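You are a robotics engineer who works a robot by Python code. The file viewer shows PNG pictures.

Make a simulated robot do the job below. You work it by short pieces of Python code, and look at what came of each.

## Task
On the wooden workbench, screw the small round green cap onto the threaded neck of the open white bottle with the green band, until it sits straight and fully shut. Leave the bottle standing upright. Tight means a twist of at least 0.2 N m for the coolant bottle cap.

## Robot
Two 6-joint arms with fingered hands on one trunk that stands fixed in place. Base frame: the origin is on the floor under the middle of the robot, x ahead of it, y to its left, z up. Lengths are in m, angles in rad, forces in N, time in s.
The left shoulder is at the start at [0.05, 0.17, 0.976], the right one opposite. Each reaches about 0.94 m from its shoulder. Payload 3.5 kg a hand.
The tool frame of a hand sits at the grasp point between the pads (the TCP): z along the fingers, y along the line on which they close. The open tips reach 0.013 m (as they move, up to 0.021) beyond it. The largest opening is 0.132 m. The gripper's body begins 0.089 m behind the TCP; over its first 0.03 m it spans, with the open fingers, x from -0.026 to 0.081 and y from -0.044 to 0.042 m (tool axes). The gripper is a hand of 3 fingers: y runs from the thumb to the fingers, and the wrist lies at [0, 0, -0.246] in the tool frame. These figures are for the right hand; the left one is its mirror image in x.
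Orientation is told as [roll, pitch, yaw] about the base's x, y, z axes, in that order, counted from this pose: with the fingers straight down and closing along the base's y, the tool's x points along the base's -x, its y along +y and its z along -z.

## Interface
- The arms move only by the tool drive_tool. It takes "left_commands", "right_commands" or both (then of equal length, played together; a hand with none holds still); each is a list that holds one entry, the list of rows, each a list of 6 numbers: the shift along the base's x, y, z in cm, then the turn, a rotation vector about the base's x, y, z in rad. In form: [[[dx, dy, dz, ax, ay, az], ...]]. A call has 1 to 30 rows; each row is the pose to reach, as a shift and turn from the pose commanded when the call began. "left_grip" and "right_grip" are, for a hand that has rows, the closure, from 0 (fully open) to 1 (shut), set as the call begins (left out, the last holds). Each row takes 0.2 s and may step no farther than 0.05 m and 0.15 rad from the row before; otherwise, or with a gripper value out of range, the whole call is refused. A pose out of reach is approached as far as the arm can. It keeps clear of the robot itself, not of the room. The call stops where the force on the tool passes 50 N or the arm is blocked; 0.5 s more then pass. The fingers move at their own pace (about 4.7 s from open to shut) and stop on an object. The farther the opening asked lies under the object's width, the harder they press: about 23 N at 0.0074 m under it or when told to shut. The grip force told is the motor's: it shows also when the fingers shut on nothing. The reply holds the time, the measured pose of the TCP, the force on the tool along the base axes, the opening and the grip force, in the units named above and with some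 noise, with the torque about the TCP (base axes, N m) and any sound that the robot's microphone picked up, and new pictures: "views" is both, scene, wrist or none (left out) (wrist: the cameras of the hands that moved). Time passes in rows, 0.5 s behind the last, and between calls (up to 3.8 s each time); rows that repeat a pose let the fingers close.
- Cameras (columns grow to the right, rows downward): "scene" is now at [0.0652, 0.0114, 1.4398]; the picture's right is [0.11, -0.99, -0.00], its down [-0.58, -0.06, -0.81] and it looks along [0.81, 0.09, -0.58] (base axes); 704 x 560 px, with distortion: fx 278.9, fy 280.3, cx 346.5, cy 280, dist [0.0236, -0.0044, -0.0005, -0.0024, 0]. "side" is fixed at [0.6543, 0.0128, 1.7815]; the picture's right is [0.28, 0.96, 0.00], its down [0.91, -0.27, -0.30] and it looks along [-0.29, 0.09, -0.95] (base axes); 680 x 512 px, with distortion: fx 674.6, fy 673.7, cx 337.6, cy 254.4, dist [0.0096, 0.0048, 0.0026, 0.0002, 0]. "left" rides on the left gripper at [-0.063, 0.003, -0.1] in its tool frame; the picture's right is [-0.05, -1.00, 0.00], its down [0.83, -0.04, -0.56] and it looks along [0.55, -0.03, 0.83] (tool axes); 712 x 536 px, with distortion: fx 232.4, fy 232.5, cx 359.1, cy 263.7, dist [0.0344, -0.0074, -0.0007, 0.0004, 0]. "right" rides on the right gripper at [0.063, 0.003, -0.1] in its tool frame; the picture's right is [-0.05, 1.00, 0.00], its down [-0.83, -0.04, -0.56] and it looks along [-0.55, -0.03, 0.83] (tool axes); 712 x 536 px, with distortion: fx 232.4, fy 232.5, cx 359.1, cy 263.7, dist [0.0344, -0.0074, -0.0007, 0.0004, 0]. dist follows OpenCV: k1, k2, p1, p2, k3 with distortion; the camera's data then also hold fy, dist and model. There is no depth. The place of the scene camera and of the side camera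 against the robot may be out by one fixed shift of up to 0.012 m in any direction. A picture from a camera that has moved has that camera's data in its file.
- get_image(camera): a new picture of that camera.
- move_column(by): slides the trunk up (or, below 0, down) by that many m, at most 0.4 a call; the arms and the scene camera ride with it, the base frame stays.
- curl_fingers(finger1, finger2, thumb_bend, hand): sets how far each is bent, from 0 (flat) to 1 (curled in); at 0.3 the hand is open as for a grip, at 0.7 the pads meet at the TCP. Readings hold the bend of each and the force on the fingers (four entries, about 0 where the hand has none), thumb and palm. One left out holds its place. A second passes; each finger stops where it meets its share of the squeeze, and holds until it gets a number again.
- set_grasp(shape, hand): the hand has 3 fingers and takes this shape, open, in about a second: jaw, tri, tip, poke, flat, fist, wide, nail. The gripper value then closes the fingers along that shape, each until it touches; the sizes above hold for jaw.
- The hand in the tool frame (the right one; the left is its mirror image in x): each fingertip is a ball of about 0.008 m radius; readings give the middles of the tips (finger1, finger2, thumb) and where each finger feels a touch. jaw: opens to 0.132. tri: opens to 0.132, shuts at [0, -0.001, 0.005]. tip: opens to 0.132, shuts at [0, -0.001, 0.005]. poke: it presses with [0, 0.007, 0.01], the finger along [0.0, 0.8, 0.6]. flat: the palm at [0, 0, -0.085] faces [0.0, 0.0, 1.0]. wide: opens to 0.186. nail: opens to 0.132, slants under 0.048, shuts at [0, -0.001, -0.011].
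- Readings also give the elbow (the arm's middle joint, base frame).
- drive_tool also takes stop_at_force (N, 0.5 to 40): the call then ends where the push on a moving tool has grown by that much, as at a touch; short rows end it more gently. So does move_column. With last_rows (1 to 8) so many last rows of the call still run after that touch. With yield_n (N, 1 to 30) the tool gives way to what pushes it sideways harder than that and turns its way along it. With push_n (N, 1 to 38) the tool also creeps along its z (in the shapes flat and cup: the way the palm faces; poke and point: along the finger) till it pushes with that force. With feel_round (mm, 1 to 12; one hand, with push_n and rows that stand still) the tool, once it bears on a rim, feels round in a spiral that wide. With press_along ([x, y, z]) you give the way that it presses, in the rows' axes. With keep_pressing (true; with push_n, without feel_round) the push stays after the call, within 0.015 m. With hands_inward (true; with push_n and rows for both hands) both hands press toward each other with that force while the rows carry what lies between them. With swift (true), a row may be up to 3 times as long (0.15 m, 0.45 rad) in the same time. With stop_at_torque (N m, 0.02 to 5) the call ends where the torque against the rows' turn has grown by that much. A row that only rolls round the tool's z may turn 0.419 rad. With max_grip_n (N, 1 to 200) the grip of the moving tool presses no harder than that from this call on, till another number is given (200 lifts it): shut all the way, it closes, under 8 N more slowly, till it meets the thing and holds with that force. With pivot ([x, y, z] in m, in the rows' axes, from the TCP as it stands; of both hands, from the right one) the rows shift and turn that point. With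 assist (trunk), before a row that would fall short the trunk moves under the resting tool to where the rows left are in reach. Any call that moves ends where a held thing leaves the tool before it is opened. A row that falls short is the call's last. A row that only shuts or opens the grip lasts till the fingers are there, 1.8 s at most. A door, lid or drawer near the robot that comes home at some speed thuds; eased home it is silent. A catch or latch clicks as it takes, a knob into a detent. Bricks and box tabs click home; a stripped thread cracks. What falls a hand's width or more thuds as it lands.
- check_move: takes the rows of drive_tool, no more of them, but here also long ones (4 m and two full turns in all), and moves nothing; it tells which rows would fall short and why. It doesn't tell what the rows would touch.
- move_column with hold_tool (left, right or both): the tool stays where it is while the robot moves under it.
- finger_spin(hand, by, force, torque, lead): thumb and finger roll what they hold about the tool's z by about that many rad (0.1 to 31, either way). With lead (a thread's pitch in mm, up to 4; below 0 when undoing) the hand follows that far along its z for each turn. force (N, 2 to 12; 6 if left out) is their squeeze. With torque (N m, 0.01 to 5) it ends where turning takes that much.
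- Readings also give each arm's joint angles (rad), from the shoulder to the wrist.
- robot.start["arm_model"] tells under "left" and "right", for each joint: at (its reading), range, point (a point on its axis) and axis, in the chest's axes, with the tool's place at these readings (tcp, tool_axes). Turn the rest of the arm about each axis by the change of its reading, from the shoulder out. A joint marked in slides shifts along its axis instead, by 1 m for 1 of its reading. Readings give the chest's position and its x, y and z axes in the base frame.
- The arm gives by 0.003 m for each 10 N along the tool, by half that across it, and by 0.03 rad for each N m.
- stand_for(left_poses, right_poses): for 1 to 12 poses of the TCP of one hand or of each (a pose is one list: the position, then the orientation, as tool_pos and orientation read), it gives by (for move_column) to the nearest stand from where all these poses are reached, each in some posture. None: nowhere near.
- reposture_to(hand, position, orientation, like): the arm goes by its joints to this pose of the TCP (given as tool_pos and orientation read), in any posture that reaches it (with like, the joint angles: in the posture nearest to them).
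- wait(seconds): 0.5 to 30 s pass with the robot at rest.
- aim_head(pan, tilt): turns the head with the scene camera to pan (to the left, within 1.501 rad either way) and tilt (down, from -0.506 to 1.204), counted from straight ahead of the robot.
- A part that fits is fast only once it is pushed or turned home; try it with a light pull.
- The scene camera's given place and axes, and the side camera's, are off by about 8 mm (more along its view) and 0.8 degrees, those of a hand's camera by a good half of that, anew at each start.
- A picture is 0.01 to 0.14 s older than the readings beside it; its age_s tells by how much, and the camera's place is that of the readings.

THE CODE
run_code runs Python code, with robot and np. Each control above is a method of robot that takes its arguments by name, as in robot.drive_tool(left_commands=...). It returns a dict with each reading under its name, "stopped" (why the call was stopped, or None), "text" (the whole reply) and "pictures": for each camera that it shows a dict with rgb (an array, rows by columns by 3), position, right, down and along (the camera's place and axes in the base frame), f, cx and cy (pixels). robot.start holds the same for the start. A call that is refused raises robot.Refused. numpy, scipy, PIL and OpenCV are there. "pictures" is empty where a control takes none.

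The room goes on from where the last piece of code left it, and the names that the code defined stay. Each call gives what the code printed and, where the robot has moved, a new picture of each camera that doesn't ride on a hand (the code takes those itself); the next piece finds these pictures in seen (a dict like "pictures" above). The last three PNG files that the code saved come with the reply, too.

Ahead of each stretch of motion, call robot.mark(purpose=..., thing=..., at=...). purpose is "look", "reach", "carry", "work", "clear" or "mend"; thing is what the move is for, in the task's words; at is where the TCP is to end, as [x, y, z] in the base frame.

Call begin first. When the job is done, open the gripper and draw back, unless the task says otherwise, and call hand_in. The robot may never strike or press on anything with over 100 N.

Request:
begin()

```text
The code runs in /workdir/runs/start0.
t: 0.0
left_tool_pos: [0.4296, 0.0737, 0.5071]
left_orientation: [0.0, 0.0, 0.001]
left_force: [-1.1, -0.4, -0.7]
left_moment: [-0.03, 0.02, 0.0]
left_gripper_width: 0.1318
left_finger_force: 0.1
left_shape: jaw
left_bend: [0.3, 0.3, 0.3]
left_finger forces: [0.1, 0.1, 0.0, 0.1, 0.1, 0.0]
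left_fingertips: [[-0.0115, 0.0737, 0.0051], [0.0122, 0.0742, 0.0054], [0.0002, -0.0746, 0.0038]]
left_joint angles: [-0.25, 1.056, 0.0, 0.03, 0.0, -1.056, 1.82]
left_elbow: [0.3436, 0.0968, 0.8011]
right_tool_pos: [0.441, -0.1694, 0.8938]
right_orientation: [-0.001, 0.0, 0.0]
right_force: [-0.4, -0.1, 0.1]
right_moment: [-0.01, 0.0, -0.01]
right_gripper_width: 0.1319
right_finger_force: 0.1
right_shape: jaw
right_bend: [0.3, 0.3, 0.3]
right_finger forces: [0.1, 0.1, 0.0, 0.0, 0.1, 0.0]
right_fingertips: [[0.0117, 0.074, 0.0046], [-0.0122, 0.0746, 0.005], [-0.0001, -0.0749, 0.0043]]
right_joint angles: [0.0, 1.97, 0.0, 0.003, 0.0, -1.97, -1.571]
right_elbow: [0.3478, -0.1706, 1.1011]
trunk travel left (down, up): [-0.461, 0.249]
chest position: [-0.0007, -0.0004, 0.9759]
chest axes: [[1.0, 0.0, 0.0001], [0.0, 1.0, 0.0001], [-0.0001, -0.0001, 1.0]]
head pan, tilt: [0.11, 0.621]
at 0 s; pictures: scene, side
```

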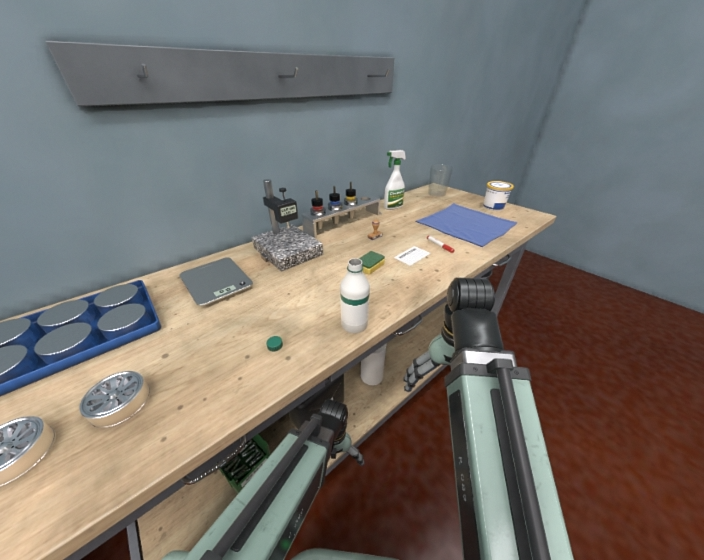

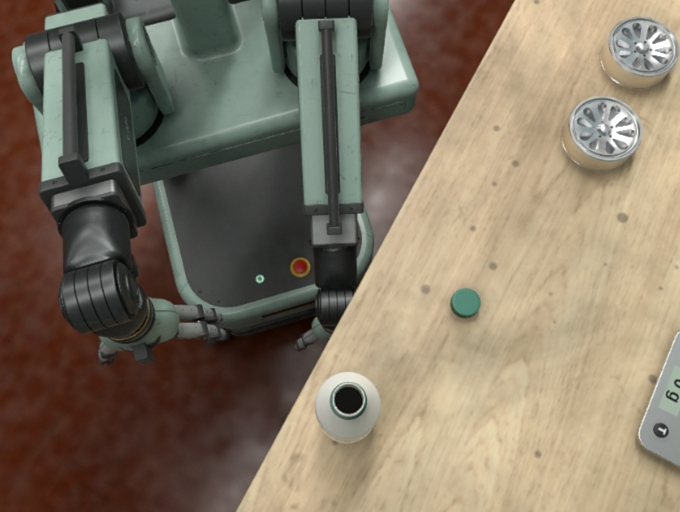

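```python
import cv2, json
from PIL import Image
S=robot.start
print(S.keys())
print(json.dumps(S['arm_model'],default=lambda o:o.tolist()))
for k,p in S['pictures'].items():
    print(k,{a:b for a,b in p.items() if a!='rgb'})
def crop(p,x0,y0,x1,y1,s,name):
    im=Image.fromarray(p['rgb']).crop((x0,y0,x1,y1)).resize((int((x1-x0)*s),int((y1-y0)*s)),Image.BICUBIC); im.save(name)
crop(S['pictures']['scene'],250,240,400,370,7,'a.png')
crop(S['pictures']['side'],300,270,500,460,5,'b.png')
```

```text
dict_keys(['stopped', 'text', 't', 'left_tool_pos', 'left_orientation', 'left_force', 'left_moment', 'left_gripper_width', 'left_finger_force', 'left_shape', 'left_bend', 'left_finger forces', 'left_fingertips', 'left_joint angles', 'left_elbow', 'right_tool_pos', 'right_orientation', 'right_force', 'right_moment', 'right_gripper_width', 'right_finger_force', 'right_shape', 'right_bend', 'right_finger forces', 'right_fingertips', 'right_joint angles', 'right_elbow', 'trunk travel left (down, up)', 'chest position', 'chest axes', 'head pan, tilt', 'pictures', 'arm_model'])
{"left": {"at": [-0.24993, 1.05523, 0.00017, 0.02897, 0.0, -1.05523, 1.82073], "range": [[-1.8675, 1.8675], [0.66323, 2.40855], [0.0, 0.0], [0.0, 0.27925], [-2.86234, 2.86234], [-2.00713, 2.00713], [-3.00197, 3.00197]], "point": [[0.0501, 0.1701, -0.1293], [0.0501, 0.1701, 0.0007], [0.303, 0.1055, -0.1472], [0.3443, 0.095, -0.1714], [0.3443, 0.095, -0.1714], [0.4285, 0.0735, -0.2207], [0.4285, 0.0735, -0.2857]], "axis": [[0.0001, 0.0001, 1.0], [-0.2474, -0.9689, 0.0001], [0.0, 0.0, 0.0], [0.843, -0.2153, -0.493], [-0.843, 0.2153, 0.493], [-0.2474, -0.9689, 0.0001], [0.0001, 0.0001, 1.0]], "slides": [false, false, false, true, false, false, false], "tcp": [0.4285, 0.0734, -0.467], "tool_axes": [[-1.0, 0.0001, 0.0001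], [0.0001, 1.0, -0.0001], [-0.0001, -0.0001, -1.0]]}, "right": {"at": [0.0, 1.9703, 0.0, 0.00401, 0.0, -1.9703, -1.5708], "range": [[-1.8675, 1.8675], [0.66323, 2.40855], [0.0, 0.0], [0.0, 0.27925], [-2.86234, 2.86234], [-2.00713, 2.00713], [-3.00197, 3.00197]], "point": [[0.0501, -0.1699, -0.1293], [0.0501, -0.1699, 0.0007], [0.3265, -0.1699, 0.1174], [0.3486, -0.1699, 0.1267], [0.3486, -0.1699, 0.1267], [0.4407, -0.1699, 0.1656], [0.4407, -0.1699, 0.1006]], "axis": [[-0.0001, -0.0001, -1.0], [0.0, -1.0, 0.0001], [0.0, 0.0, 0.0], [0.9213, 0.0, 0.3889], [0.9213, 0.0, 0.3889], [0.0, -1.0, 0.0002], [-0.0001, -0.0002, -1.0]], "slides": [false, false, false, true, false, false, false], "tcp": [0.4407, -0.1699, -0.0808], "tool_axes": [[-1.0, 0.0001, 0.0001], [0.0001, 1.0, -0.0002], [-0.0001, -0.0002, -1.0]]}}
scene {'position': array([0.0652, 0.0114, 1.4398]), 'right': array([ 1.098e-01, -9.940e-01, -1.000e-04]), 'down': array([-0.5789, -0.0639, -0.8129]), 'along': array([ 0.808 ,  0.0893, -0.5824]), 'f': 278.9, 'cx': 346.5, 'cy': 280.0, 'fy': 280.3, 'dist': array([ 0.0236, -0.0044, -0.0005, -0.0024,  0.    ]), 'model': 'radial', 'age_s': 0.04}
right {'position': array([ 0.3766, -0.1678,  0.9938]), 'right': array([ 5.160e-02,  9.986e-01, -2.000e-04]), 'down': array([ 0.8306, -0.0428,  0.5552]), 'along': array([ 0.5544, -0.0288, -0.8317]), 'f': 232.4, 'cx': 359.1, 'cy': 263.7, 'fy': 232.5, 'dist': array([ 0.0344, -0.0074, -0.0007,  0.0004,  0.    ]), 'model': 'radial', 'age_s': 0.018}
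left {'position': array([0.4911, 0.0751, 0.6081]), 'right': array([ 5.130e-02, -9.987e-01,  4.000e-04]), 'down': array([-0.8306, -0.0424,  0.5553]), 'along': array([-0.5546, -0.0288, -0.8316]), 'f': 232.4, 'cx': 359.1, 'cy': 263.7, 'fy': 232.5, 'dist': array([ 0.0344, -0.0074, -0.0007,  0.0004,  0.    ]), 'model': 'radial', 'age_s': 0.024}
side {'position': array([0.6543, 0.0128, 1.7815]), 'right': array([0.2836, 0.9589, 0.    ]), 'down': array([ 0.914 , -0.2703, -0.3026]), 'along': array([-0.2901,  0.0858, -0.9531]), 'f': 674.6, 'cx': 337.6, 'cy': 254.4, 'fy': 673.7, 'dist': array([0.0096, 0.0048, 0.0026, 0.0002, 0.    ]), 'model': 'radial', 'age_s': 0.097}
at 0 s; pictures: a.png, b.png
```

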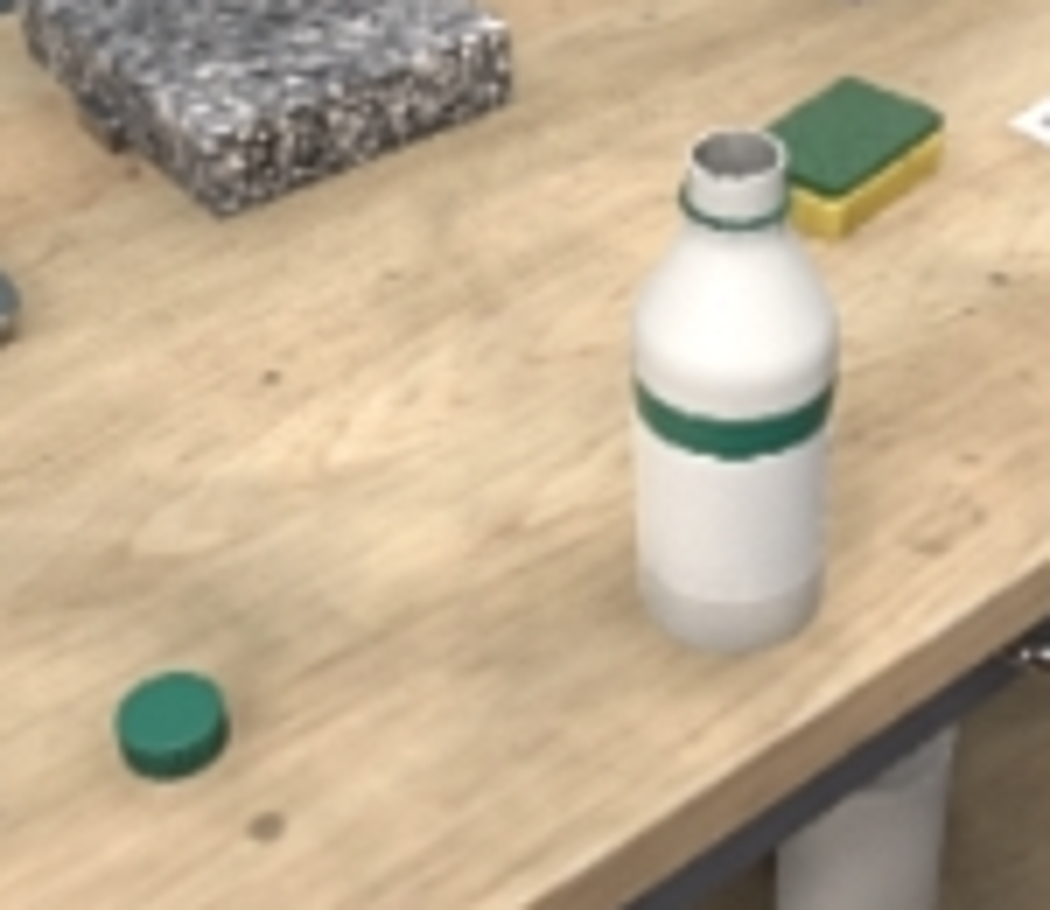

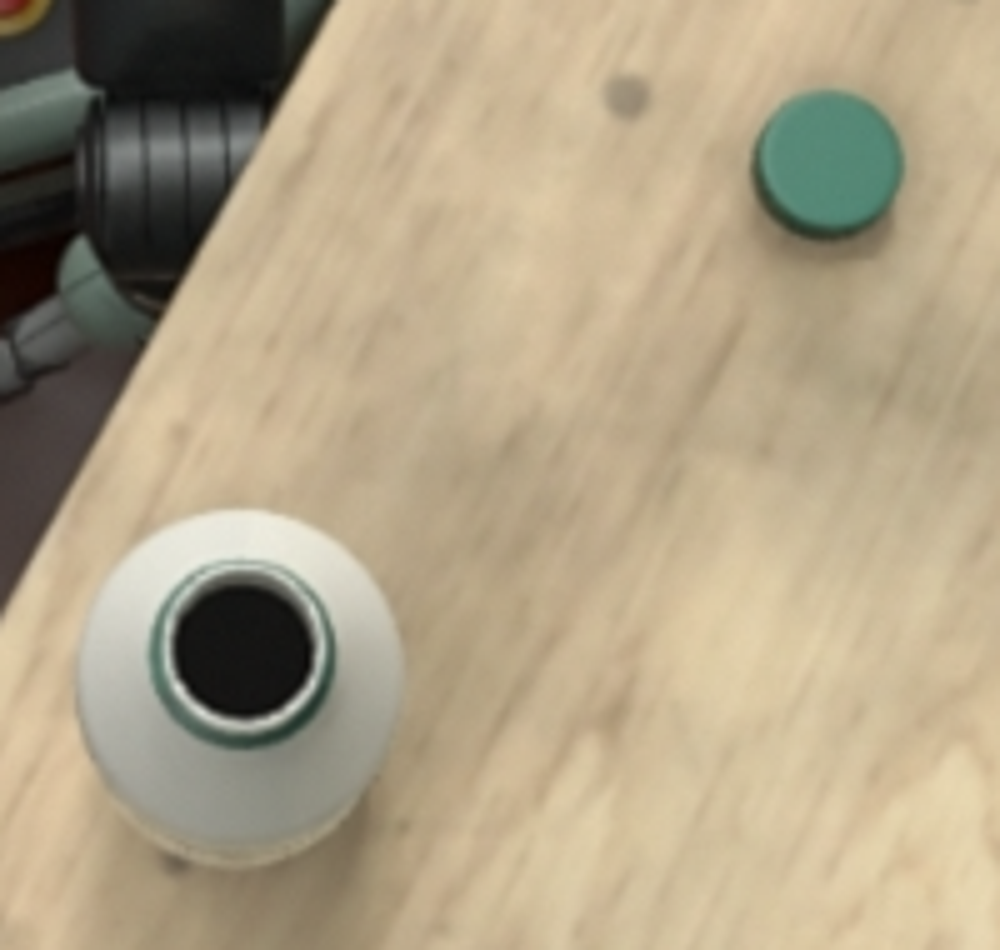

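```python
from scipy.spatial.transform import Rotation as Rot
def K(p): return np.array([[p['f'],0,p['cx']],[0,p.get('fy',p['f']),p['cy']],[0,0,1]])
def Rc(p): return np.array([p['right'],p['down'],p['along']])
def ray(p,u,v):
    n=cv2.undistortPoints(np.array([[[u,v]]],float),K(p),np.array(p['dist'],float))[0,0]
    d=Rc(p).T@np.array([n[0],n[1],1]); return np.array(p['position']),d/np.linalg.norm(d)
def proj(p,X):
    X=np.atleast_2d(X); c=(X-p['position'])@Rc(p).T
    return cv2.projectPoints(c.astype(float),np.zeros(3),np.zeros(3),K(p),np.array(p['dist'],float))[0][:,0]
def tri(rs):
    A=sum(np.eye(3)-np.outer(d,d) for o,d in rs); b=sum((np.eye(3)-np.outer(d,d))@o for o,d in rs)
    X=np.linalg.solve(A,b); return X,[float(np.linalg.norm(np.cross(X-o,d))) for o,d in rs]
def onz(p,u,v,z):
    o,d=ray(p,u,v); return o+d*(z-o[2])/d[2]
np.set_printoptions(precision=4,suppress=True)
sc=S['pictures']['scene']; sd=S['pictures']['side']
def A(u,v): return (250+(u+.5)/7-.5,240+(v+.5)/7-.5)
def B(u,v): return (300+(u+.5)/5-.5,270+(v+.5)/5-.5)
for n,a,b in [('cap',A(171,714),B(831,157)),('mouth',A(738,153),B(244,650)),('spot',A(266,826),B(626,96))]:
    print(n,tri([ray(sc,*a),ray(sd,*b)]))
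Image.fromarray(S['pictures']['left']['rgb']).save('l.png')
Image.fromarray(S['pictures']['right']['rgb']).save('r.png')
crop(sc,0,140,704,560,2,'a.png')
```

```text
cap (array([0.5026, 0.2324, 0.9303]), [0.0017273617001497372, 0.0017273617001497498])
mouth (array([0.5954, 0.046 , 1.1099]), [0.004846012553223782, 0.00484601255322381])
spot (array([0.4694, 0.1901, 0.9182]), [0.002671544765155046, 0.002671544765155095])
at 0 s; pictures: l.png, r.png, a.png
```

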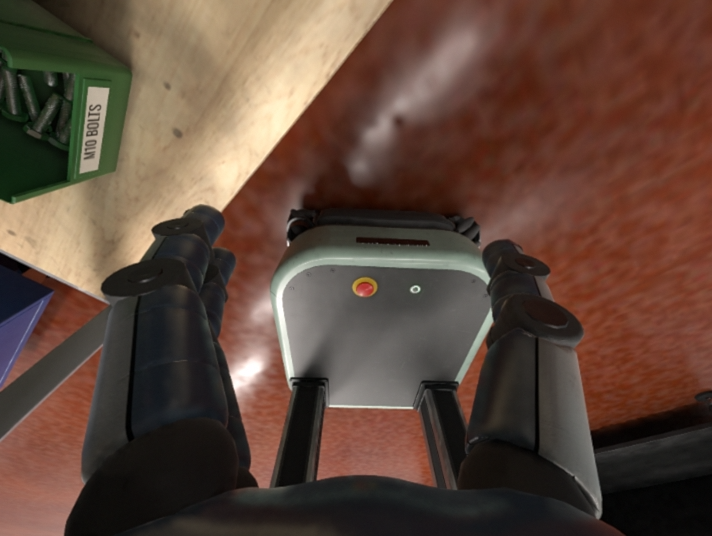

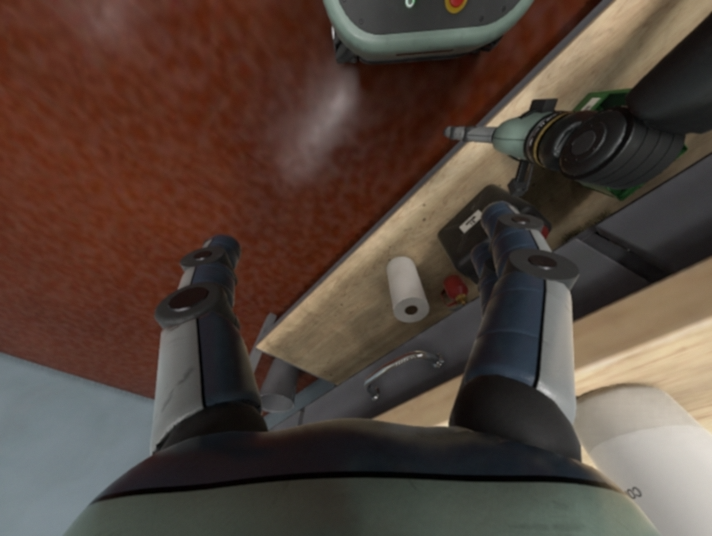

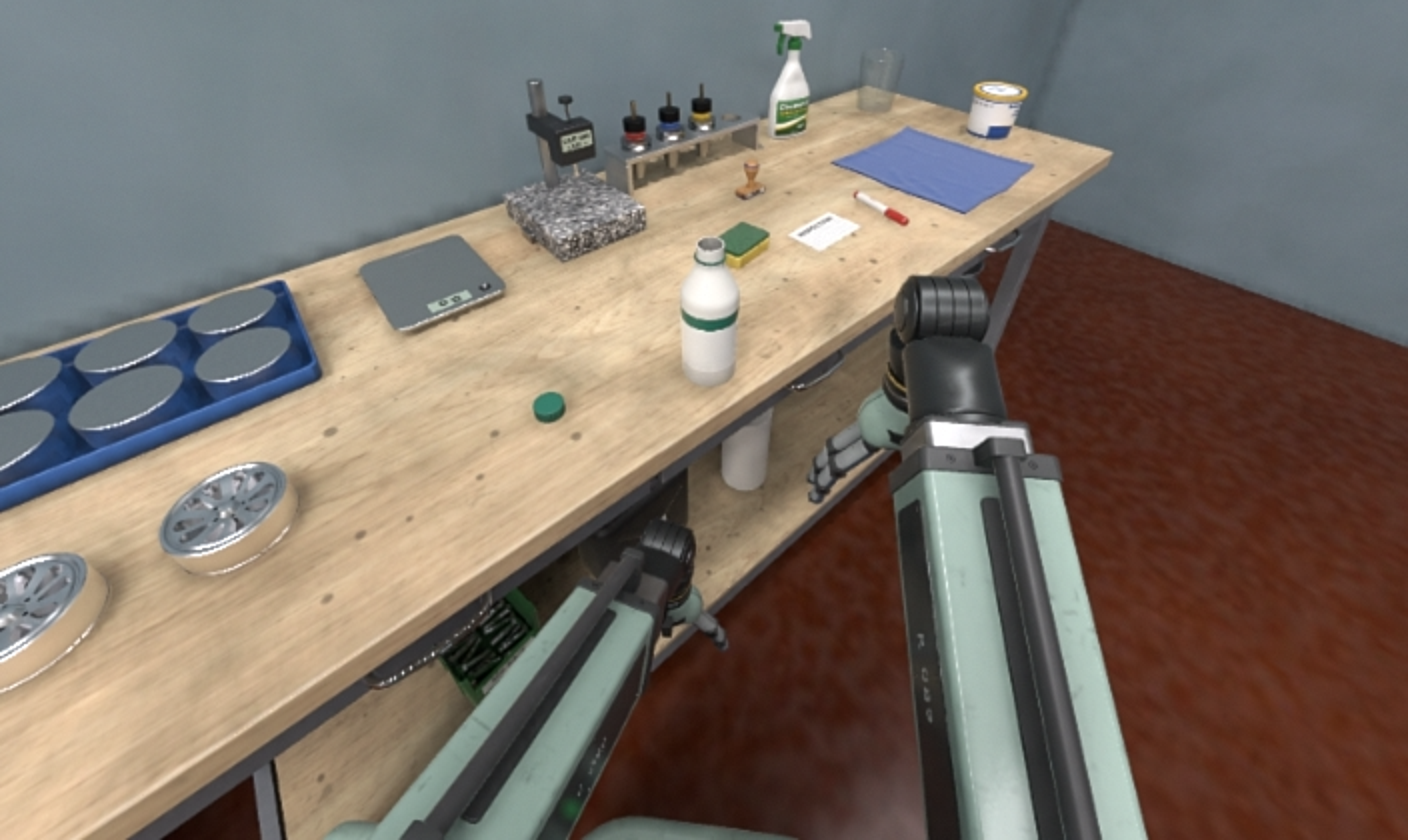

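```python
zt=0.916
for uv in [(513,0),(368,270),(300,391),(236,511)]: print('side edge',onz(sd,*uv,zt))
for uv in [(0,0),(91,560),(200,469),(260,396),(350,351),(400,321),(555,216)]: print('scene',onz(sc,*uv,zt))
for uv in [(1050,552),(525,910)]: print('scene',onz(sc,*A(*uv),zt))
print('cap d',np.linalg.norm(onz(sd,*B(759,157),.93)-onz(sd,*B(903,157),.93)))
print('neck d',np.linalg.norm(onz(sd,*B(163,650),1.11)-onz(sd,*B(326,650),1.11)))
print('ring d',np.linalg.norm(onz(sd,*B(150,655),1.088)-onz(sd,*B(336,655),1.088)))
print('body d',np.linalg.norm(onz(sd,*B(78,675),1.04)-onz(sd,*B(405,675),1.04)))
print('body scene',np.linalg.norm(onz(sc,*A(638,585),.918)-onz(sc,*A(822,585),.918)),onz(sc,*A(730,585),.918))
for k,n in [(sc,'a'),(sd,'b')]:
    pass
crop(sc,60,300,420,560,3,'a.png'); crop(sd,250,0,680,400,2.5,'b.png')
```

```text
side edge [0.0744 0.4639 0.916 ]
side edge [0.4234 0.1235 0.916 ]
side edge [ 0.5511 -0.0062  0.916 ]
side edge [ 0.6655 -0.1174  0.916 ]
scene [-3.1783 -3.4991  0.916 ]
scene [0.1223 0.3579 0.916 ]
scene [0.2366 0.2724 0.916 ]
scene [0.3717 0.222  0.916 ]
scene [0.5058 0.0516 0.916 ]
scene [ 0.6212 -0.0714  0.916 ]
scene [ 1.4052 -0.8212  0.916 ]
scene [ 0.631  -0.0707  0.916 ]
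scene [0.4479 0.1027 0.916 ]
cap d 0.03726090612867294
neck d 0.031818494511474914
ring d 0.03748076056837438
body d 0.07032602801567336
body scene 0.06950456156341193 [0.5976 0.0506 0.918 ]
at 0 s; pictures: a.png, b.png
```

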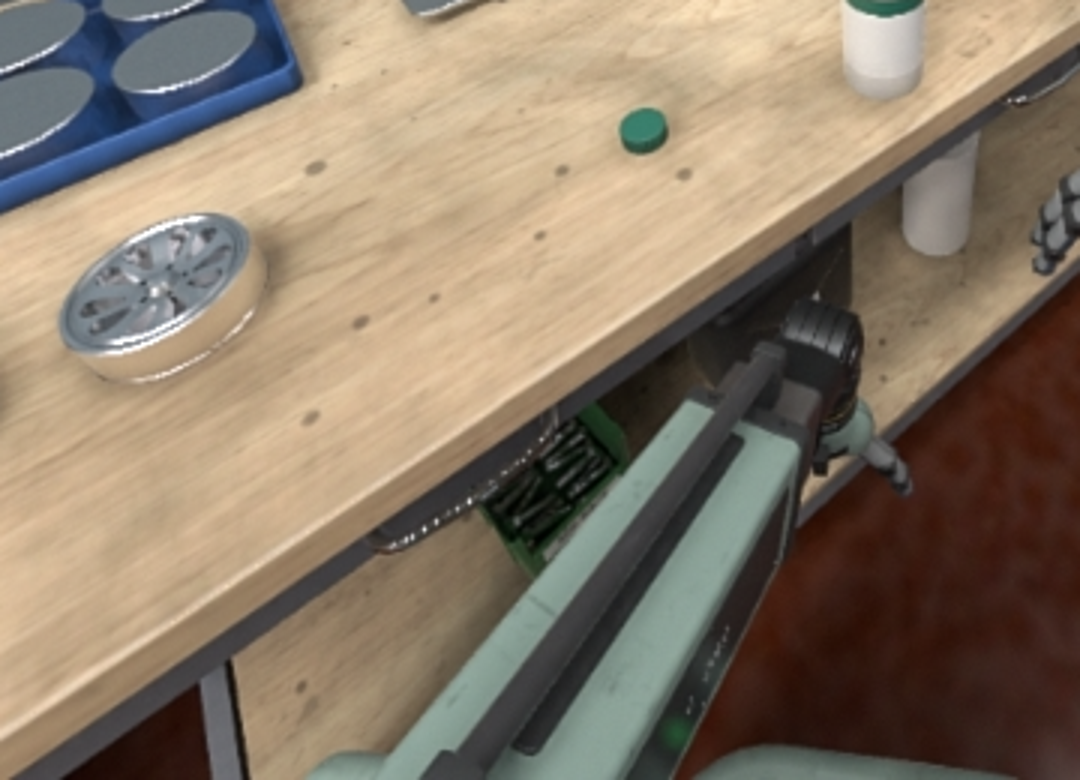

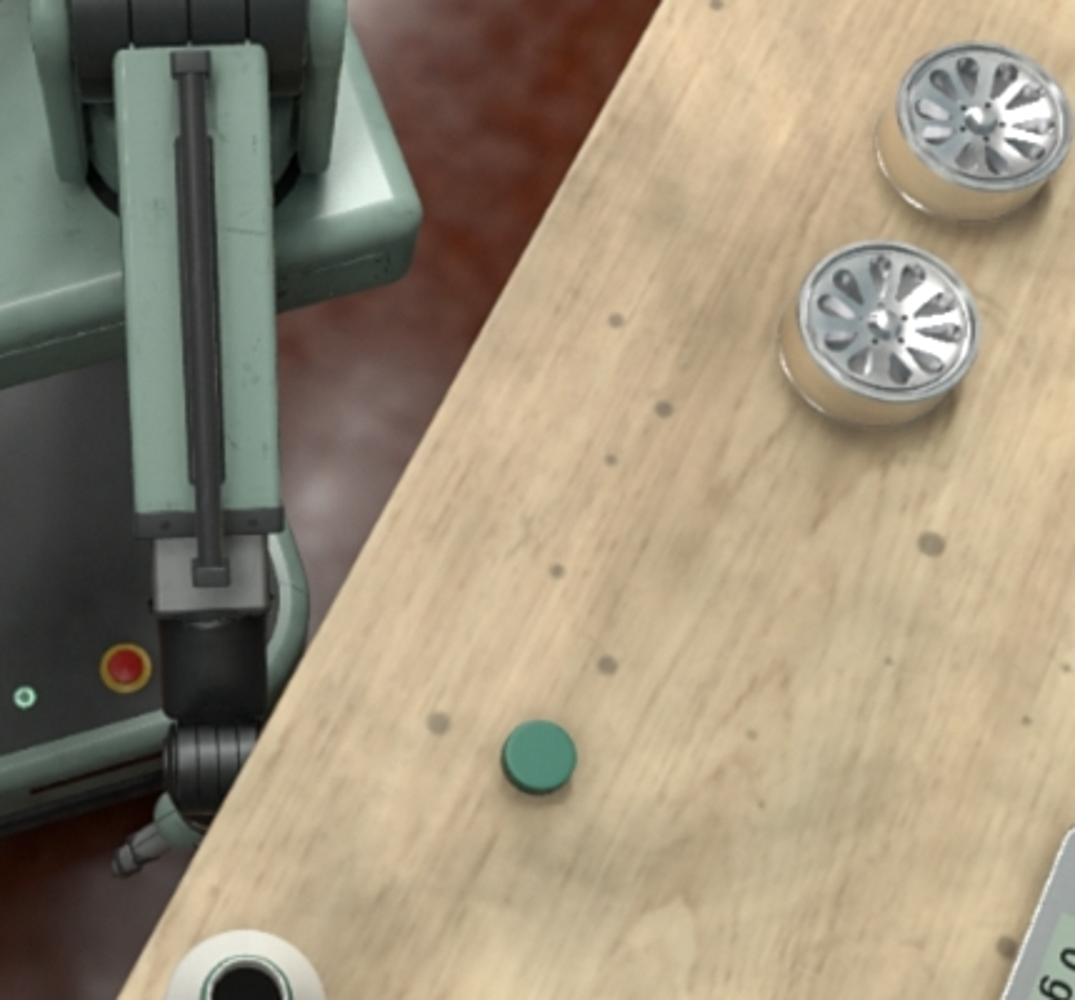

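```python
R0=np.diag([-1.,1,-1])
def RofO(o): return Rot.from_euler('xyz',o).as_matrix()@R0
def OofR(R): return Rot.from_matrix(R@R0.T).as_euler('xyz')
def pose(r,h): return np.array(r[h+'_tool_pos'],float),RofO(r[h+'_orientation'])
cmd={h:pose(S,h) for h in('left','right')}
def rows(h,P):
    p0,Rr=cmd[h]
    return [[list(map(float,np.r_[(p-p0)*100,Rot.from_matrix(R@Rr.T).as_rotvec()])) for p,R in P]]
def slerp(Ra,Rb,s): return Rot.from_rotvec(s*Rot.from_matrix(Rb@Ra.T).as_rotvec()).as_matrix()@Ra
def sm(s): s=np.clip(s,0,1); return s*s*(3-2*s)
def steps(h,P):
    Q=[cmd[h]]+list(P)
    return max(np.linalg.norm(a[0]-b[0]) for a,b in zip(Q,Q[1:])),max(Rot.from_matrix(a[1]@b[1].T).magnitude() for a,b in zip(Q,Q[1:]))
def sh(h,z): return np.array([.05,.17 if h=='left' else -.17,z])
def sph(h,z,w):
    d=w-sh(h,z); L=np.linalg.norm(d); return np.array([np.arctan2(d[1],d[0]),np.arcsin(d[2]/L),L])
def unsph(h,z,s): return sh(h,z)+s[2]*np.array([np.cos(s[1])*np.cos(s[0]),np.cos(s[1])*np.sin(s[0]),np.sin(s[1])])
def wr(P): return P[0]-.246*P[1][:,2]
def show(r,hs=('left','right')):
    print('t',r['t'],'stopped',r['stopped'],'chest',r['chest position'])
    for h in hs:
        for k in ['tool_pos','orientation','force','moment','gripper_width','finger_force','finger forces','fingertips','joint angles']: print(' ',h,k,r.get(h+'_'+k))
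def handpts(h,P,w):
    m=1 if h=='right' else -1
    pts=[[x,y,z] for x in(-.028,0,.028) for y in(-w/2-.018,w/2+.018) for z in(.02,-.02,-.06)]+[[m*x,y,z] for x in(-.03,.03) for y in(-.046,0,.046) for z in(-.09,-.12,-.16,-.2)]+[[m*.085,y,z] for y in(-.025,.025) for z in(-.089,-.125)]+[[x,y,z] for x in(-.045,.045) for y in(-.045,.045) for z in(-.21,-.29)]
    return np.array(pts)@P[1].T+P[0]
def tabdist(X):
    a=(0.547-X[:,0]-X[:,1])/2**.5; b=np.maximum(X[:,2]-.916,.74-X[:,2])
    return np.where((a>0)&(b>0),np.hypot(a,b),np.maximum(a,b)).min()
phi=np.radians(65); ap=np.array([np.cos(phi),np.sin(phi),0])
RB=np.array([[0,0,1.],np.cross(ap,[0,0,1.]),ap]).T
z0=.976;N=20
sl0=sph('left',z0,wr(cmd['left'])); sr0=sph('right',z0,wr(cmd['right']))
sl1=np.array([-.52,.18,.426]); sr1=np.array([-.5,-.06,.43])
PL=[];PR=[]
for i in range(1,N+1):
    s=i/N
    a=sm(s/.45); b=sm((s-.12)/.88)
    w=unsph('left',z0,sl0+(sl1-sl0)*[a,b,a]); PL.append((w+[0,0,-.246],R0))
    e=.5*s+.5*sm(s)
    R=slerp(cmd['right'][1],RB,.75*e); w=unsph('right',z0,sr0+(sr1-sr0)*[sm(s/.9),e,e]); PR.append((w+.246*R[:,2],R))
from scipy.spatial.distance import cdist
for a,b in zip(PL,PR):
    x=handpts('left',a,.1);y=handpts('right',b,.132)
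    print(a[0],b[0],round(tabdist(x),3),round(tabdist(y),3),round(cdist(x,y).min(),3))
print(steps('left',PL),steps('right',PR),PR[-1][1])
print(robot.check_move(left_commands=rows('left',PL),right_commands=rows('right',PR))['text'])
print(robot.stand_for(left_poses=[[.503,.232,.937,0,0,1.0],[.596,.047,1.17,0,0,1.0],[.596,.047,1.11,0,0,-2]],right_poses=[[.596,.047,.99,*OofR(RB)],[*(np.array([.596,.047,.99])-.09*ap),*OofR(RB)]])['text'])
for z in(.8,.85,.9):print('chest corner',onz(sd,418,85,z),onz(sd,412,108,z-.06))
```

```text
[0.428  0.0704 0.5075] [ 0.4383 -0.163   0.8889] -0.029 0.112 0.128
[0.4235 0.0615 0.5086] [ 0.4352 -0.1578  0.8833] -0.02 0.108 0.115
[0.4171 0.0488 0.5112] [ 0.4318 -0.1536  0.8775] -0.006 0.106 0.099
[0.4112 0.0333 0.5184] [ 0.4283 -0.1503  0.8717] 0.009 0.104 0.08
[0.4061 0.0166 0.53  ] [ 0.4249 -0.1477  0.8664] 0.024 0.103 0.057
[0.402  0.0001 0.5451] [ 0.4216 -0.1457  0.8618] 0.039 0.103 0.034
[ 0.3996 -0.0146  0.5631] [ 0.4186 -0.1444  0.8582] 0.051 0.103 0.013
[ 0.3997 -0.0259  0.5834] [ 0.4159 -0.1437  0.8557] 0.055 0.104 0.01
[ 0.4035 -0.0324  0.6054] [ 0.4139 -0.1436  0.8544] 0.048 0.105 0.019
[ 0.4091 -0.0356  0.6289] [ 0.4125 -0.144   0.8543] 0.045 0.107 0.012
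[ 0.4137 -0.0382  0.6535] [ 0.412  -0.1448  0.8551] 0.044 0.108 0.014
[ 0.417  -0.0401  0.6785] [ 0.4123 -0.1461  0.8568] 0.043 0.11 0.012
[ 0.419  -0.0412  0.7031] [ 0.4137 -0.1475  0.8592] 0.042 0.112 0.012
[ 0.4197 -0.0417  0.7266] [ 0.4161 -0.1489  0.862 ] 0.042 0.113 0.027
[ 0.4193 -0.0415  0.7484] [ 0.4197 -0.15    0.865 ] 0.042 0.114 0.029
[ 0.4183 -0.0408  0.7676] [ 0.4244 -0.1503  0.8679] 0.042 0.113 0.043
[ 0.4168 -0.04    0.7836] [ 0.4303 -0.1495  0.8706] 0.043 0.111 0.044
[ 0.4153 -0.0391  0.7958] [ 0.4373 -0.1471  0.873 ] 0.043 0.107 0.042
[ 0.4141 -0.0385  0.8035] [ 0.4444 -0.1442  0.875 ] 0.043 0.102 0.032
[ 0.4137 -0.0383  0.8063] [ 0.4503 -0.1422  0.8766] 0.044 0.098 0.023
(np.float64(0.025261444519769), 0.001) (np.float64(0.008477770589378025), 0.11053474132881858) [[-0.299   0.9494  0.0959]
 [ 0.3143  0.0031  0.9493]
 [ 0.901   0.314  -0.2993]]
right hand would fall short: row 7, 8, 9, 10, 11, 12, 13, 14, 15, 16 (row 7: joint 3, 5 at its end (1 is at the shoulder); short by 0.002 m and 0.052 rad; another posture of the arm reaches the last pose; with assist the robot looks for a place from which the rows are in reach)
left fingertips at the last pose, as now bent (base frame): [[0.425, 0.035, 0.802], [0.401, 0.035, 0.802], [0.412, -0.114, 0.803]]
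right fingertips at the last pose, as now bent (base frame): [[0.517, -0.134, 0.91], [0.524, -0.142, 0.888], [0.379, -0.139, 0.852]]
solution.py:74: UserWarning: Gimbal lock detected. Setting third angle to zero since it is not possible to uniquely determine all angles.
by: 0.2
chest corner [0.1099 0.313  0.8   ] [0.1171 0.3067 0.74  ]
chest corner [0.1376 0.2977 0.85  ] [0.1429 0.2926 0.79  ]
chest corner [0.1653 0.2824 0.9   ] [0.1687 0.2785 0.84  ]
at 0 s; pictures: scene, side
```

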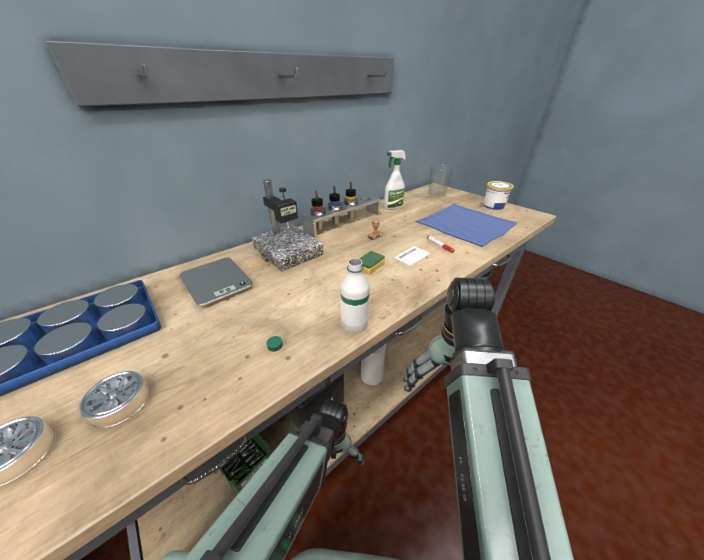

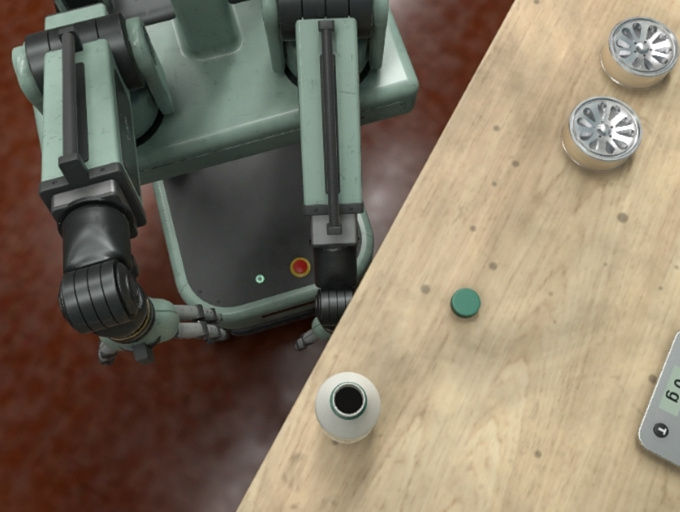

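```python
import warnings; warnings.filterwarnings('ignore')
from scipy.optimize import least_squares
AM=S['arm_model']
def fk(h,q,zc):
    m=AM[h]; p=np.array(m['tcp'],float); R=np.array(m['tool_axes'],float).T
    for i in range(6,-1,-1):
        d=q[i]-m['at'][i]; ax=np.array(m['axis'][i]); o=np.array(m['point'][i])
        if not ax.any(): continue
        ax=ax/np.linalg.norm(ax)
        if m['slides'][i]: p=p+ax*d
        else:
            Q=Rot.from_rotvec(ax*d).as_matrix(); p=o+Q@(p-o); R=Q@R
    return p+[0,0,zc],Rot.from_matrix(R).as_matrix()
def ik(h,P,zc,q0):
    def f(q):
        p,R=fk(h,q,zc); return np.r_[p-P[0],.2*Rot.from_matrix(R@P[1].T).as_rotvec(),q[2]]
    return least_squares(f,q0).x
qg=ik('right',(np.array([.596,.047,.99]),RB),1.176,[0,1.2,0,.05,1.5,-1,0]); print(qg)
qp=ik('right',(np.array([.596,.047,.99])-.09*ap,RB),1.176,qg); print(qp)
q0=np.array(AM['right']['at']); q1=np.array([.52,1.46,0,.02,1.6,-1.25,-.15])
off=cmd['right'][0]-fk('right',q0,z0)[0]
PR=[]
for i in range(1,N+1):
    s=i/N; e=.5*s+.5*sm(s); a=sm(s/.8)
    p,R=fk('right',q0+(q1-q0)*[a,e,0,e,e,e,e],z0); PR.append((p+off*(1-e),R))
for a,b in zip(PL,PR):
    x=handpts('left',a,.1);y=handpts('right',b,.132)
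    print(a[0],b[0],round(tabdist(x),3),round(tabdist(y),3),round(cdist(x,y).min(),3))
print(steps('left',PL),steps('right',PR),PR[-1][1])
print(robot.check_move(left_commands=rows('left',PL),right_commands=rows('right',PR))['text'])
```

```text
[ 0.0143  1.171  -0.      0.0596  1.744  -1.184  -0.4338]
[ 0.2144  1.1465 -0.      0.0334  1.6636 -1.3689 -0.4338]
[0.428  0.0704 0.5075] [ 0.4452 -0.1612  0.8885] -0.029 0.105 0.127
[0.4235 0.0615 0.5086] [ 0.4504 -0.1547  0.8826] -0.02 0.094 0.113
[0.4171 0.0488 0.5112] [ 0.4566 -0.1497  0.8765] -0.006 0.084 0.097
[0.4112 0.0333 0.5184] [ 0.4638 -0.1461  0.8707] 0.009 0.074 0.077
[0.4061 0.0166 0.53  ] [ 0.472  -0.1439  0.8659] 0.024 0.065 0.063
[0.402  0.0001 0.5451] [ 0.4813 -0.1432  0.8624] 0.039 0.058 0.063
[ 0.3996 -0.0146  0.5631] [ 0.4916 -0.1441  0.8606] 0.051 0.052 0.074
[ 0.3997 -0.0259  0.5834] [ 0.5027 -0.1469  0.8608] 0.055 0.05 0.091
[ 0.4035 -0.0324  0.6054] [ 0.5145 -0.1515  0.863 ] 0.048 0.05 0.084
[ 0.4091 -0.0356  0.6289] [ 0.5266 -0.1581  0.867 ] 0.045 0.05 0.074
[ 0.4137 -0.0382  0.6535] [ 0.5388 -0.1665  0.8726] 0.044 0.052 0.066
[ 0.417  -0.0401  0.6785] [ 0.5505 -0.176   0.8794] 0.043 0.059 0.064
[ 0.419  -0.0412  0.7031] [ 0.5617 -0.1861  0.887 ] 0.042 0.068 0.07
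[ 0.4197 -0.0417  0.7266] [ 0.572  -0.1956  0.8947] 0.042 0.077 0.071
[ 0.4193 -0.0415  0.7484] [ 0.5814 -0.2033  0.9022] 0.042 0.084 0.073
[ 0.4183 -0.0408  0.7676] [ 0.59   -0.2077  0.9091] 0.042 0.088 0.077
[ 0.4168 -0.04    0.7836] [ 0.5976 -0.2106  0.915 ] 0.043 0.09 0.084
[ 0.4153 -0.0391  0.7958] [ 0.6041 -0.2145  0.9198] 0.043 0.091 0.093
[ 0.4141 -0.0385  0.8035] [ 0.6093 -0.2189  0.9235] 0.043 0.088 0.103
[ 0.4137 -0.0383  0.8063] [ 0.6134 -0.2231  0.9262] 0.044 0.086 0.112
(np.float64(0.025261444519769), 0.001) (np.float64(0.01679474573788268), 0.1781807577051967) [[-0.0182  0.6657  0.746 ]
 [ 0.0316 -0.7453  0.666 ]
 [ 0.9993  0.0357 -0.0075]]
every row is in reach
left fingertips at the last pose, as now bent (base frame): [[0.425, 0.035, 0.802], [0.401, 0.035, 0.802], [0.412, -0.114, 0.803]]
right fingertips at the last pose, as now bent (base frame): [[0.666, -0.275, 0.941], [0.666, -0.276, 0.917], [0.566, -0.165, 0.924]]
at 0 s; pictures: scene, side
```

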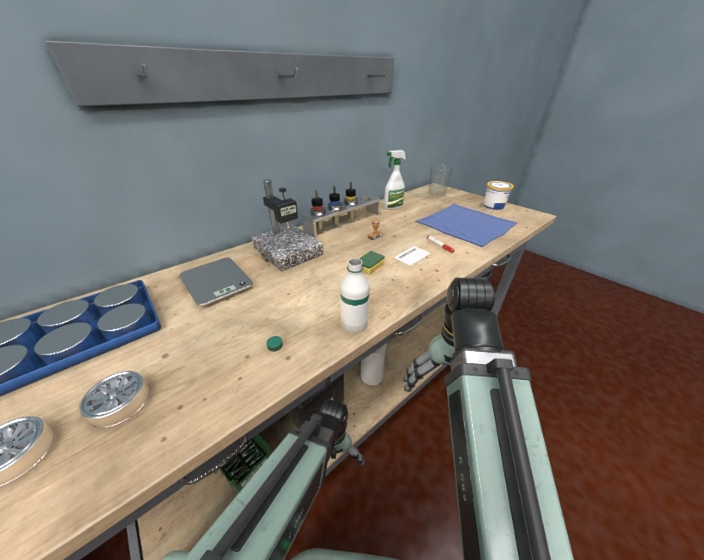

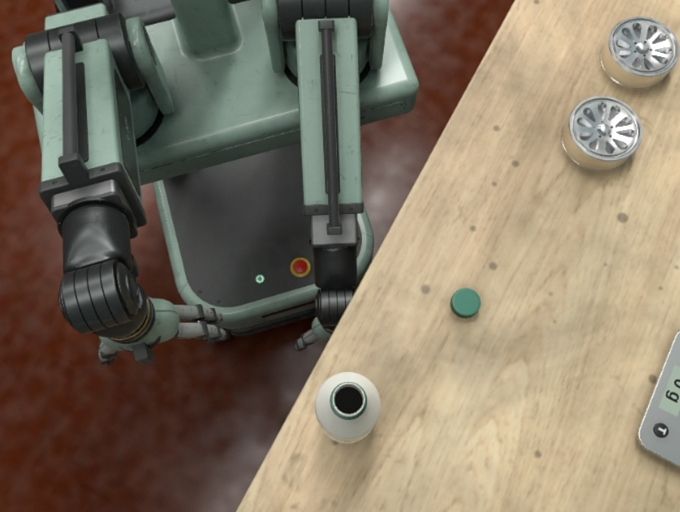

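```python
N=25; q1=np.array([.52,1.37,0,.02,1.65,-1.33,-.22]); PL=[];PR=[]
for i in range(1,N+1):
    s=i/N; a=sm(s/.42); b=sm((s-.14)/.86)
    w=unsph('left',z0,sl0+(sl1-sl0)*[a,b,a]); PL.append((w+[0,0,-.246],R0))
    e=.55*s+.45*sm(s); a=sm(s/.8)
    p,R=fk('right',q0+(q1-q0)*[a,e,0,e,e,e,e],z0); PR.append((p+off*(1-e),R))
cl=np.array([[tabdist(handpts('left',a,.1)),tabdist(handpts('right',b,.132)),cdist(handpts('left',a,.1),handpts('right',b,.132)).min()] for a,b in zip(PL,PR)])
print(cl[8:].min(0),steps('left',PL),steps('right',PR),PR[-1])
def drive(PL=None,PR=None,**k):
    if PL is not None: k['left_commands']=rows('left',PL)
    if PR is not None: k['right_commands']=rows('right',PR)
    r=robot.drive_tool(**k)
    for h,P in(('left',PL),('right',PR)):
        if P is not None: cmd[h]=P[-1] if (r['stopped'] is None and 'push_n' not in k and 'yield_n' not in k) else pose(r,h)
    return r
t=robot.check_move(left_commands=rows('left',PL),right_commands=rows('right',PR))['text']; print(t)
if t.startswith('every') and cl[8:].min()>.038:
    robot.mark(purpose='reach',thing='green cap (left hand, out from under the bench edge) and white bottle (right hand)',at=[.503,.232,.937])
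    r=drive(PL,PR,left_grip=.45,views='wrist'); show(r)
    Image.fromarray(r['pictures']['left']['rgb']).save('l.png');Image.fromarray(r['pictures']['right']['rgb']).save('r.png'); rA=r
```

```text
[0.0417 0.0507 0.0501] (np.float64(0.020700368180996916), 0.001) (np.float64(0.011887294548350838), 0.13896883148037556) (array([ 0.596 , -0.2077,  0.8957]), array([[-0.0236,  0.7166,  0.6971],
       [-0.0155, -0.6975,  0.7164],
       [ 0.9996,  0.0061,  0.0275]]))
every row is in reach
left fingertips at the last pose, as now bent (base frame): [[0.425, 0.035, 0.802], [0.401, 0.035, 0.802], [0.412, -0.114, 0.803]]
right fingertips at the last pose, as now bent (base frame): [[0.652, -0.257, 0.909], [0.652, -0.256, 0.885], [0.545, -0.153, 0.896]]
t 6.3 stopped None chest [-0.0007, -0.0007, 0.9759]
  left tool_pos [0.4132, -0.0382, 0.8062]
  left orientation [0.0, 0.0, 0.001]
  left force [-0.5, -0.2, 0.1]
  left moment [0.02, 0.04, 0.04]
  left gripper_width 0.0723
  left finger_force 0.1
  left finger forces [0.1, 0.0, 0.1, 0.1, 0.0, 0.0]
  left fingertips [[-0.0115, 0.044, 0.0049], [0.0121, 0.0437, 0.0045], [0.0002, -0.0459, 0.0043]]
  left joint angles [-0.522, 1.756, 0.0, 0.005, 0.0, -1.756, 2.093]
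  right tool_pos [0.5961, -0.2082, 0.8962]
  right orientation [2.795, 1.546, 0.45]
  right force [0.4, 0.3, -0.1]
  right moment [0.0, 0.01, -0.06]
  right gripper_width 0.1319
  right finger_force 0.1
  right finger forces [0.1, 0.1, 0.1, 0.1, 0.0, 0.0]
  right fingertips [[0.0117, 0.074, 0.0046], [-0.0122, 0.0746, 0.005], [-0.0001, -0.0749, 0.0043]]
  right joint angles [0.52, 1.377, 0.0, 0.019, 1.644, -1.328, -0.215]
at 6 s; pictures: scene, side, l.png, r.png
```

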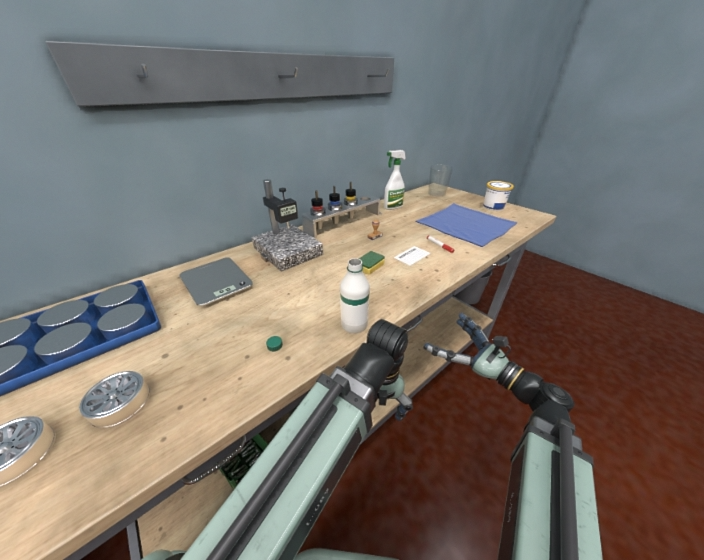

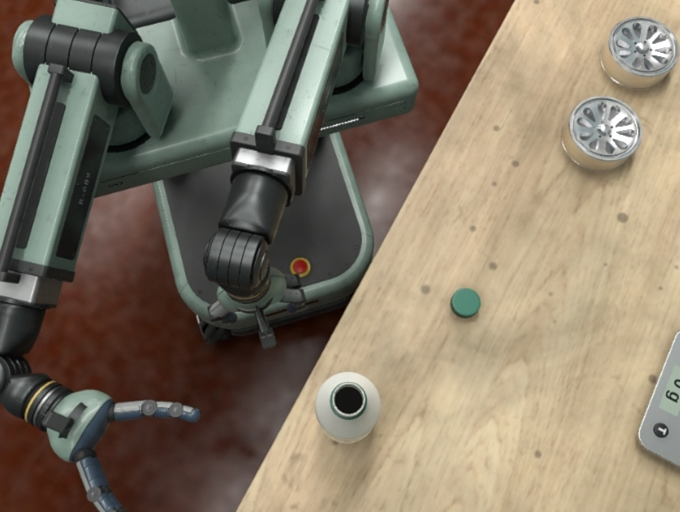

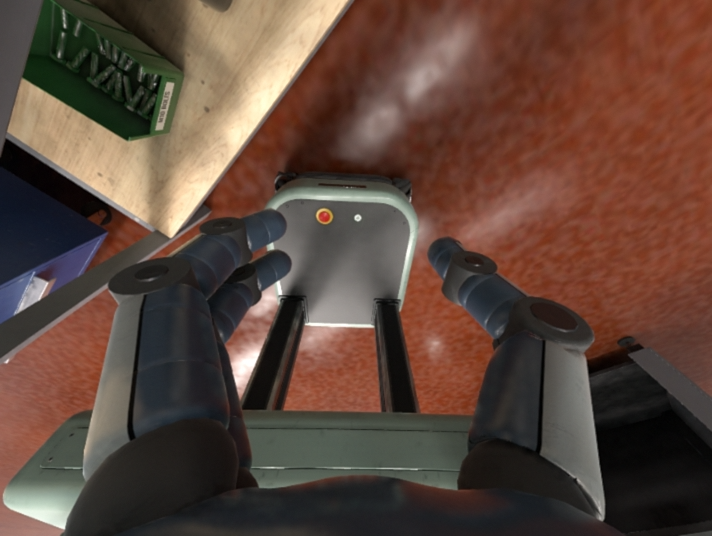

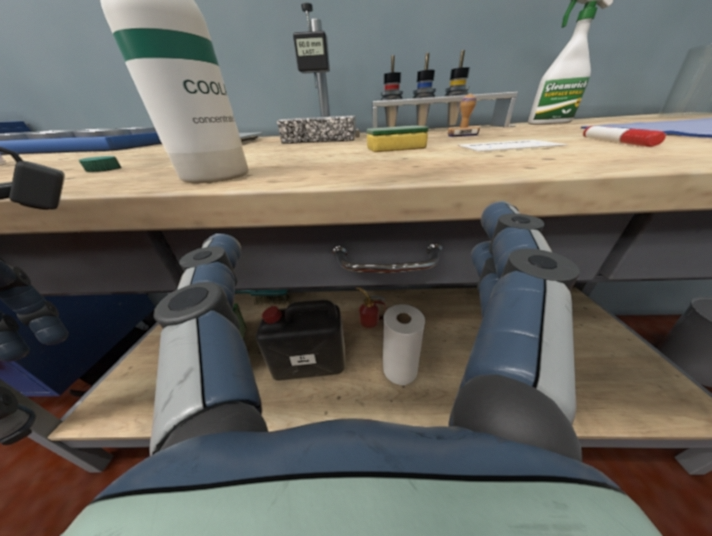

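```python
seenA=dict(seen)
robot.mark(purpose='reach',thing='green cap and white bottle (trunk up to working height)',at=[.413,-.038,1.006])
r=robot.move_column(by=.2); show(r)
for h in cmd: cmd[h]=(cmd[h][0]+[0,0,.2],cmd[h][1])
def img(c):
    g=robot.get_image(camera=c); return g['pictures'][c]
pB={c:img(c) for c in('left','right')}
Image.fromarray(pB['left']['rgb']).save('l.png');Image.fromarray(pB['right']['rgb']).save('r.png')
crop(rA['pictures']['right'],60,120,270,200,6,'a.png')
```

```text
t 9.6 stopped None chest [-0.0001, -0.0, 1.1742]
  left tool_pos [0.4117, -0.0388, 1.0056]
  left orientation [0.002, 0.0, 0.001]
  left force [0.5, 0.0, 0.8]
  left moment [0.0, 0.03, 0.02]
  left gripper_width 0.0723
  left finger_force 0.1
  left finger forces [0.1, 0.0, 0.1, 0.0, 0.1, 0.0]
  left fingertips [[-0.0115, 0.044, 0.0049], [0.0121, 0.0437, 0.0045], [0.0002, -0.0459, 0.0043]]
  left joint angles [-0.522, 1.754, 0.0, 0.005, 0.0, -1.756, 2.093]
  right tool_pos [0.596, -0.208, 1.0956]
  right orientation [2.819, 1.546, 0.476]
  right force [0.1, 1.3, 0.2]
  right moment [0.01, -0.02, 0.02]
  right gripper_width 0.1319
  right finger_force 0.0
  right finger forces [0.0, 0.0, 0.1, 0.0, 0.1, 0.0]
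  right fingertips [[0.0117, 0.074, 0.0046], [-0.0122, 0.0746, 0.005], [-0.0001, -0.0749, 0.0043]]
  right joint angles [0.518, 1.375, 0.0, 0.017, 1.646, -1.326, -0.215]
at 10 s; pictures: scene, side, l.png, r.png, a.png
```

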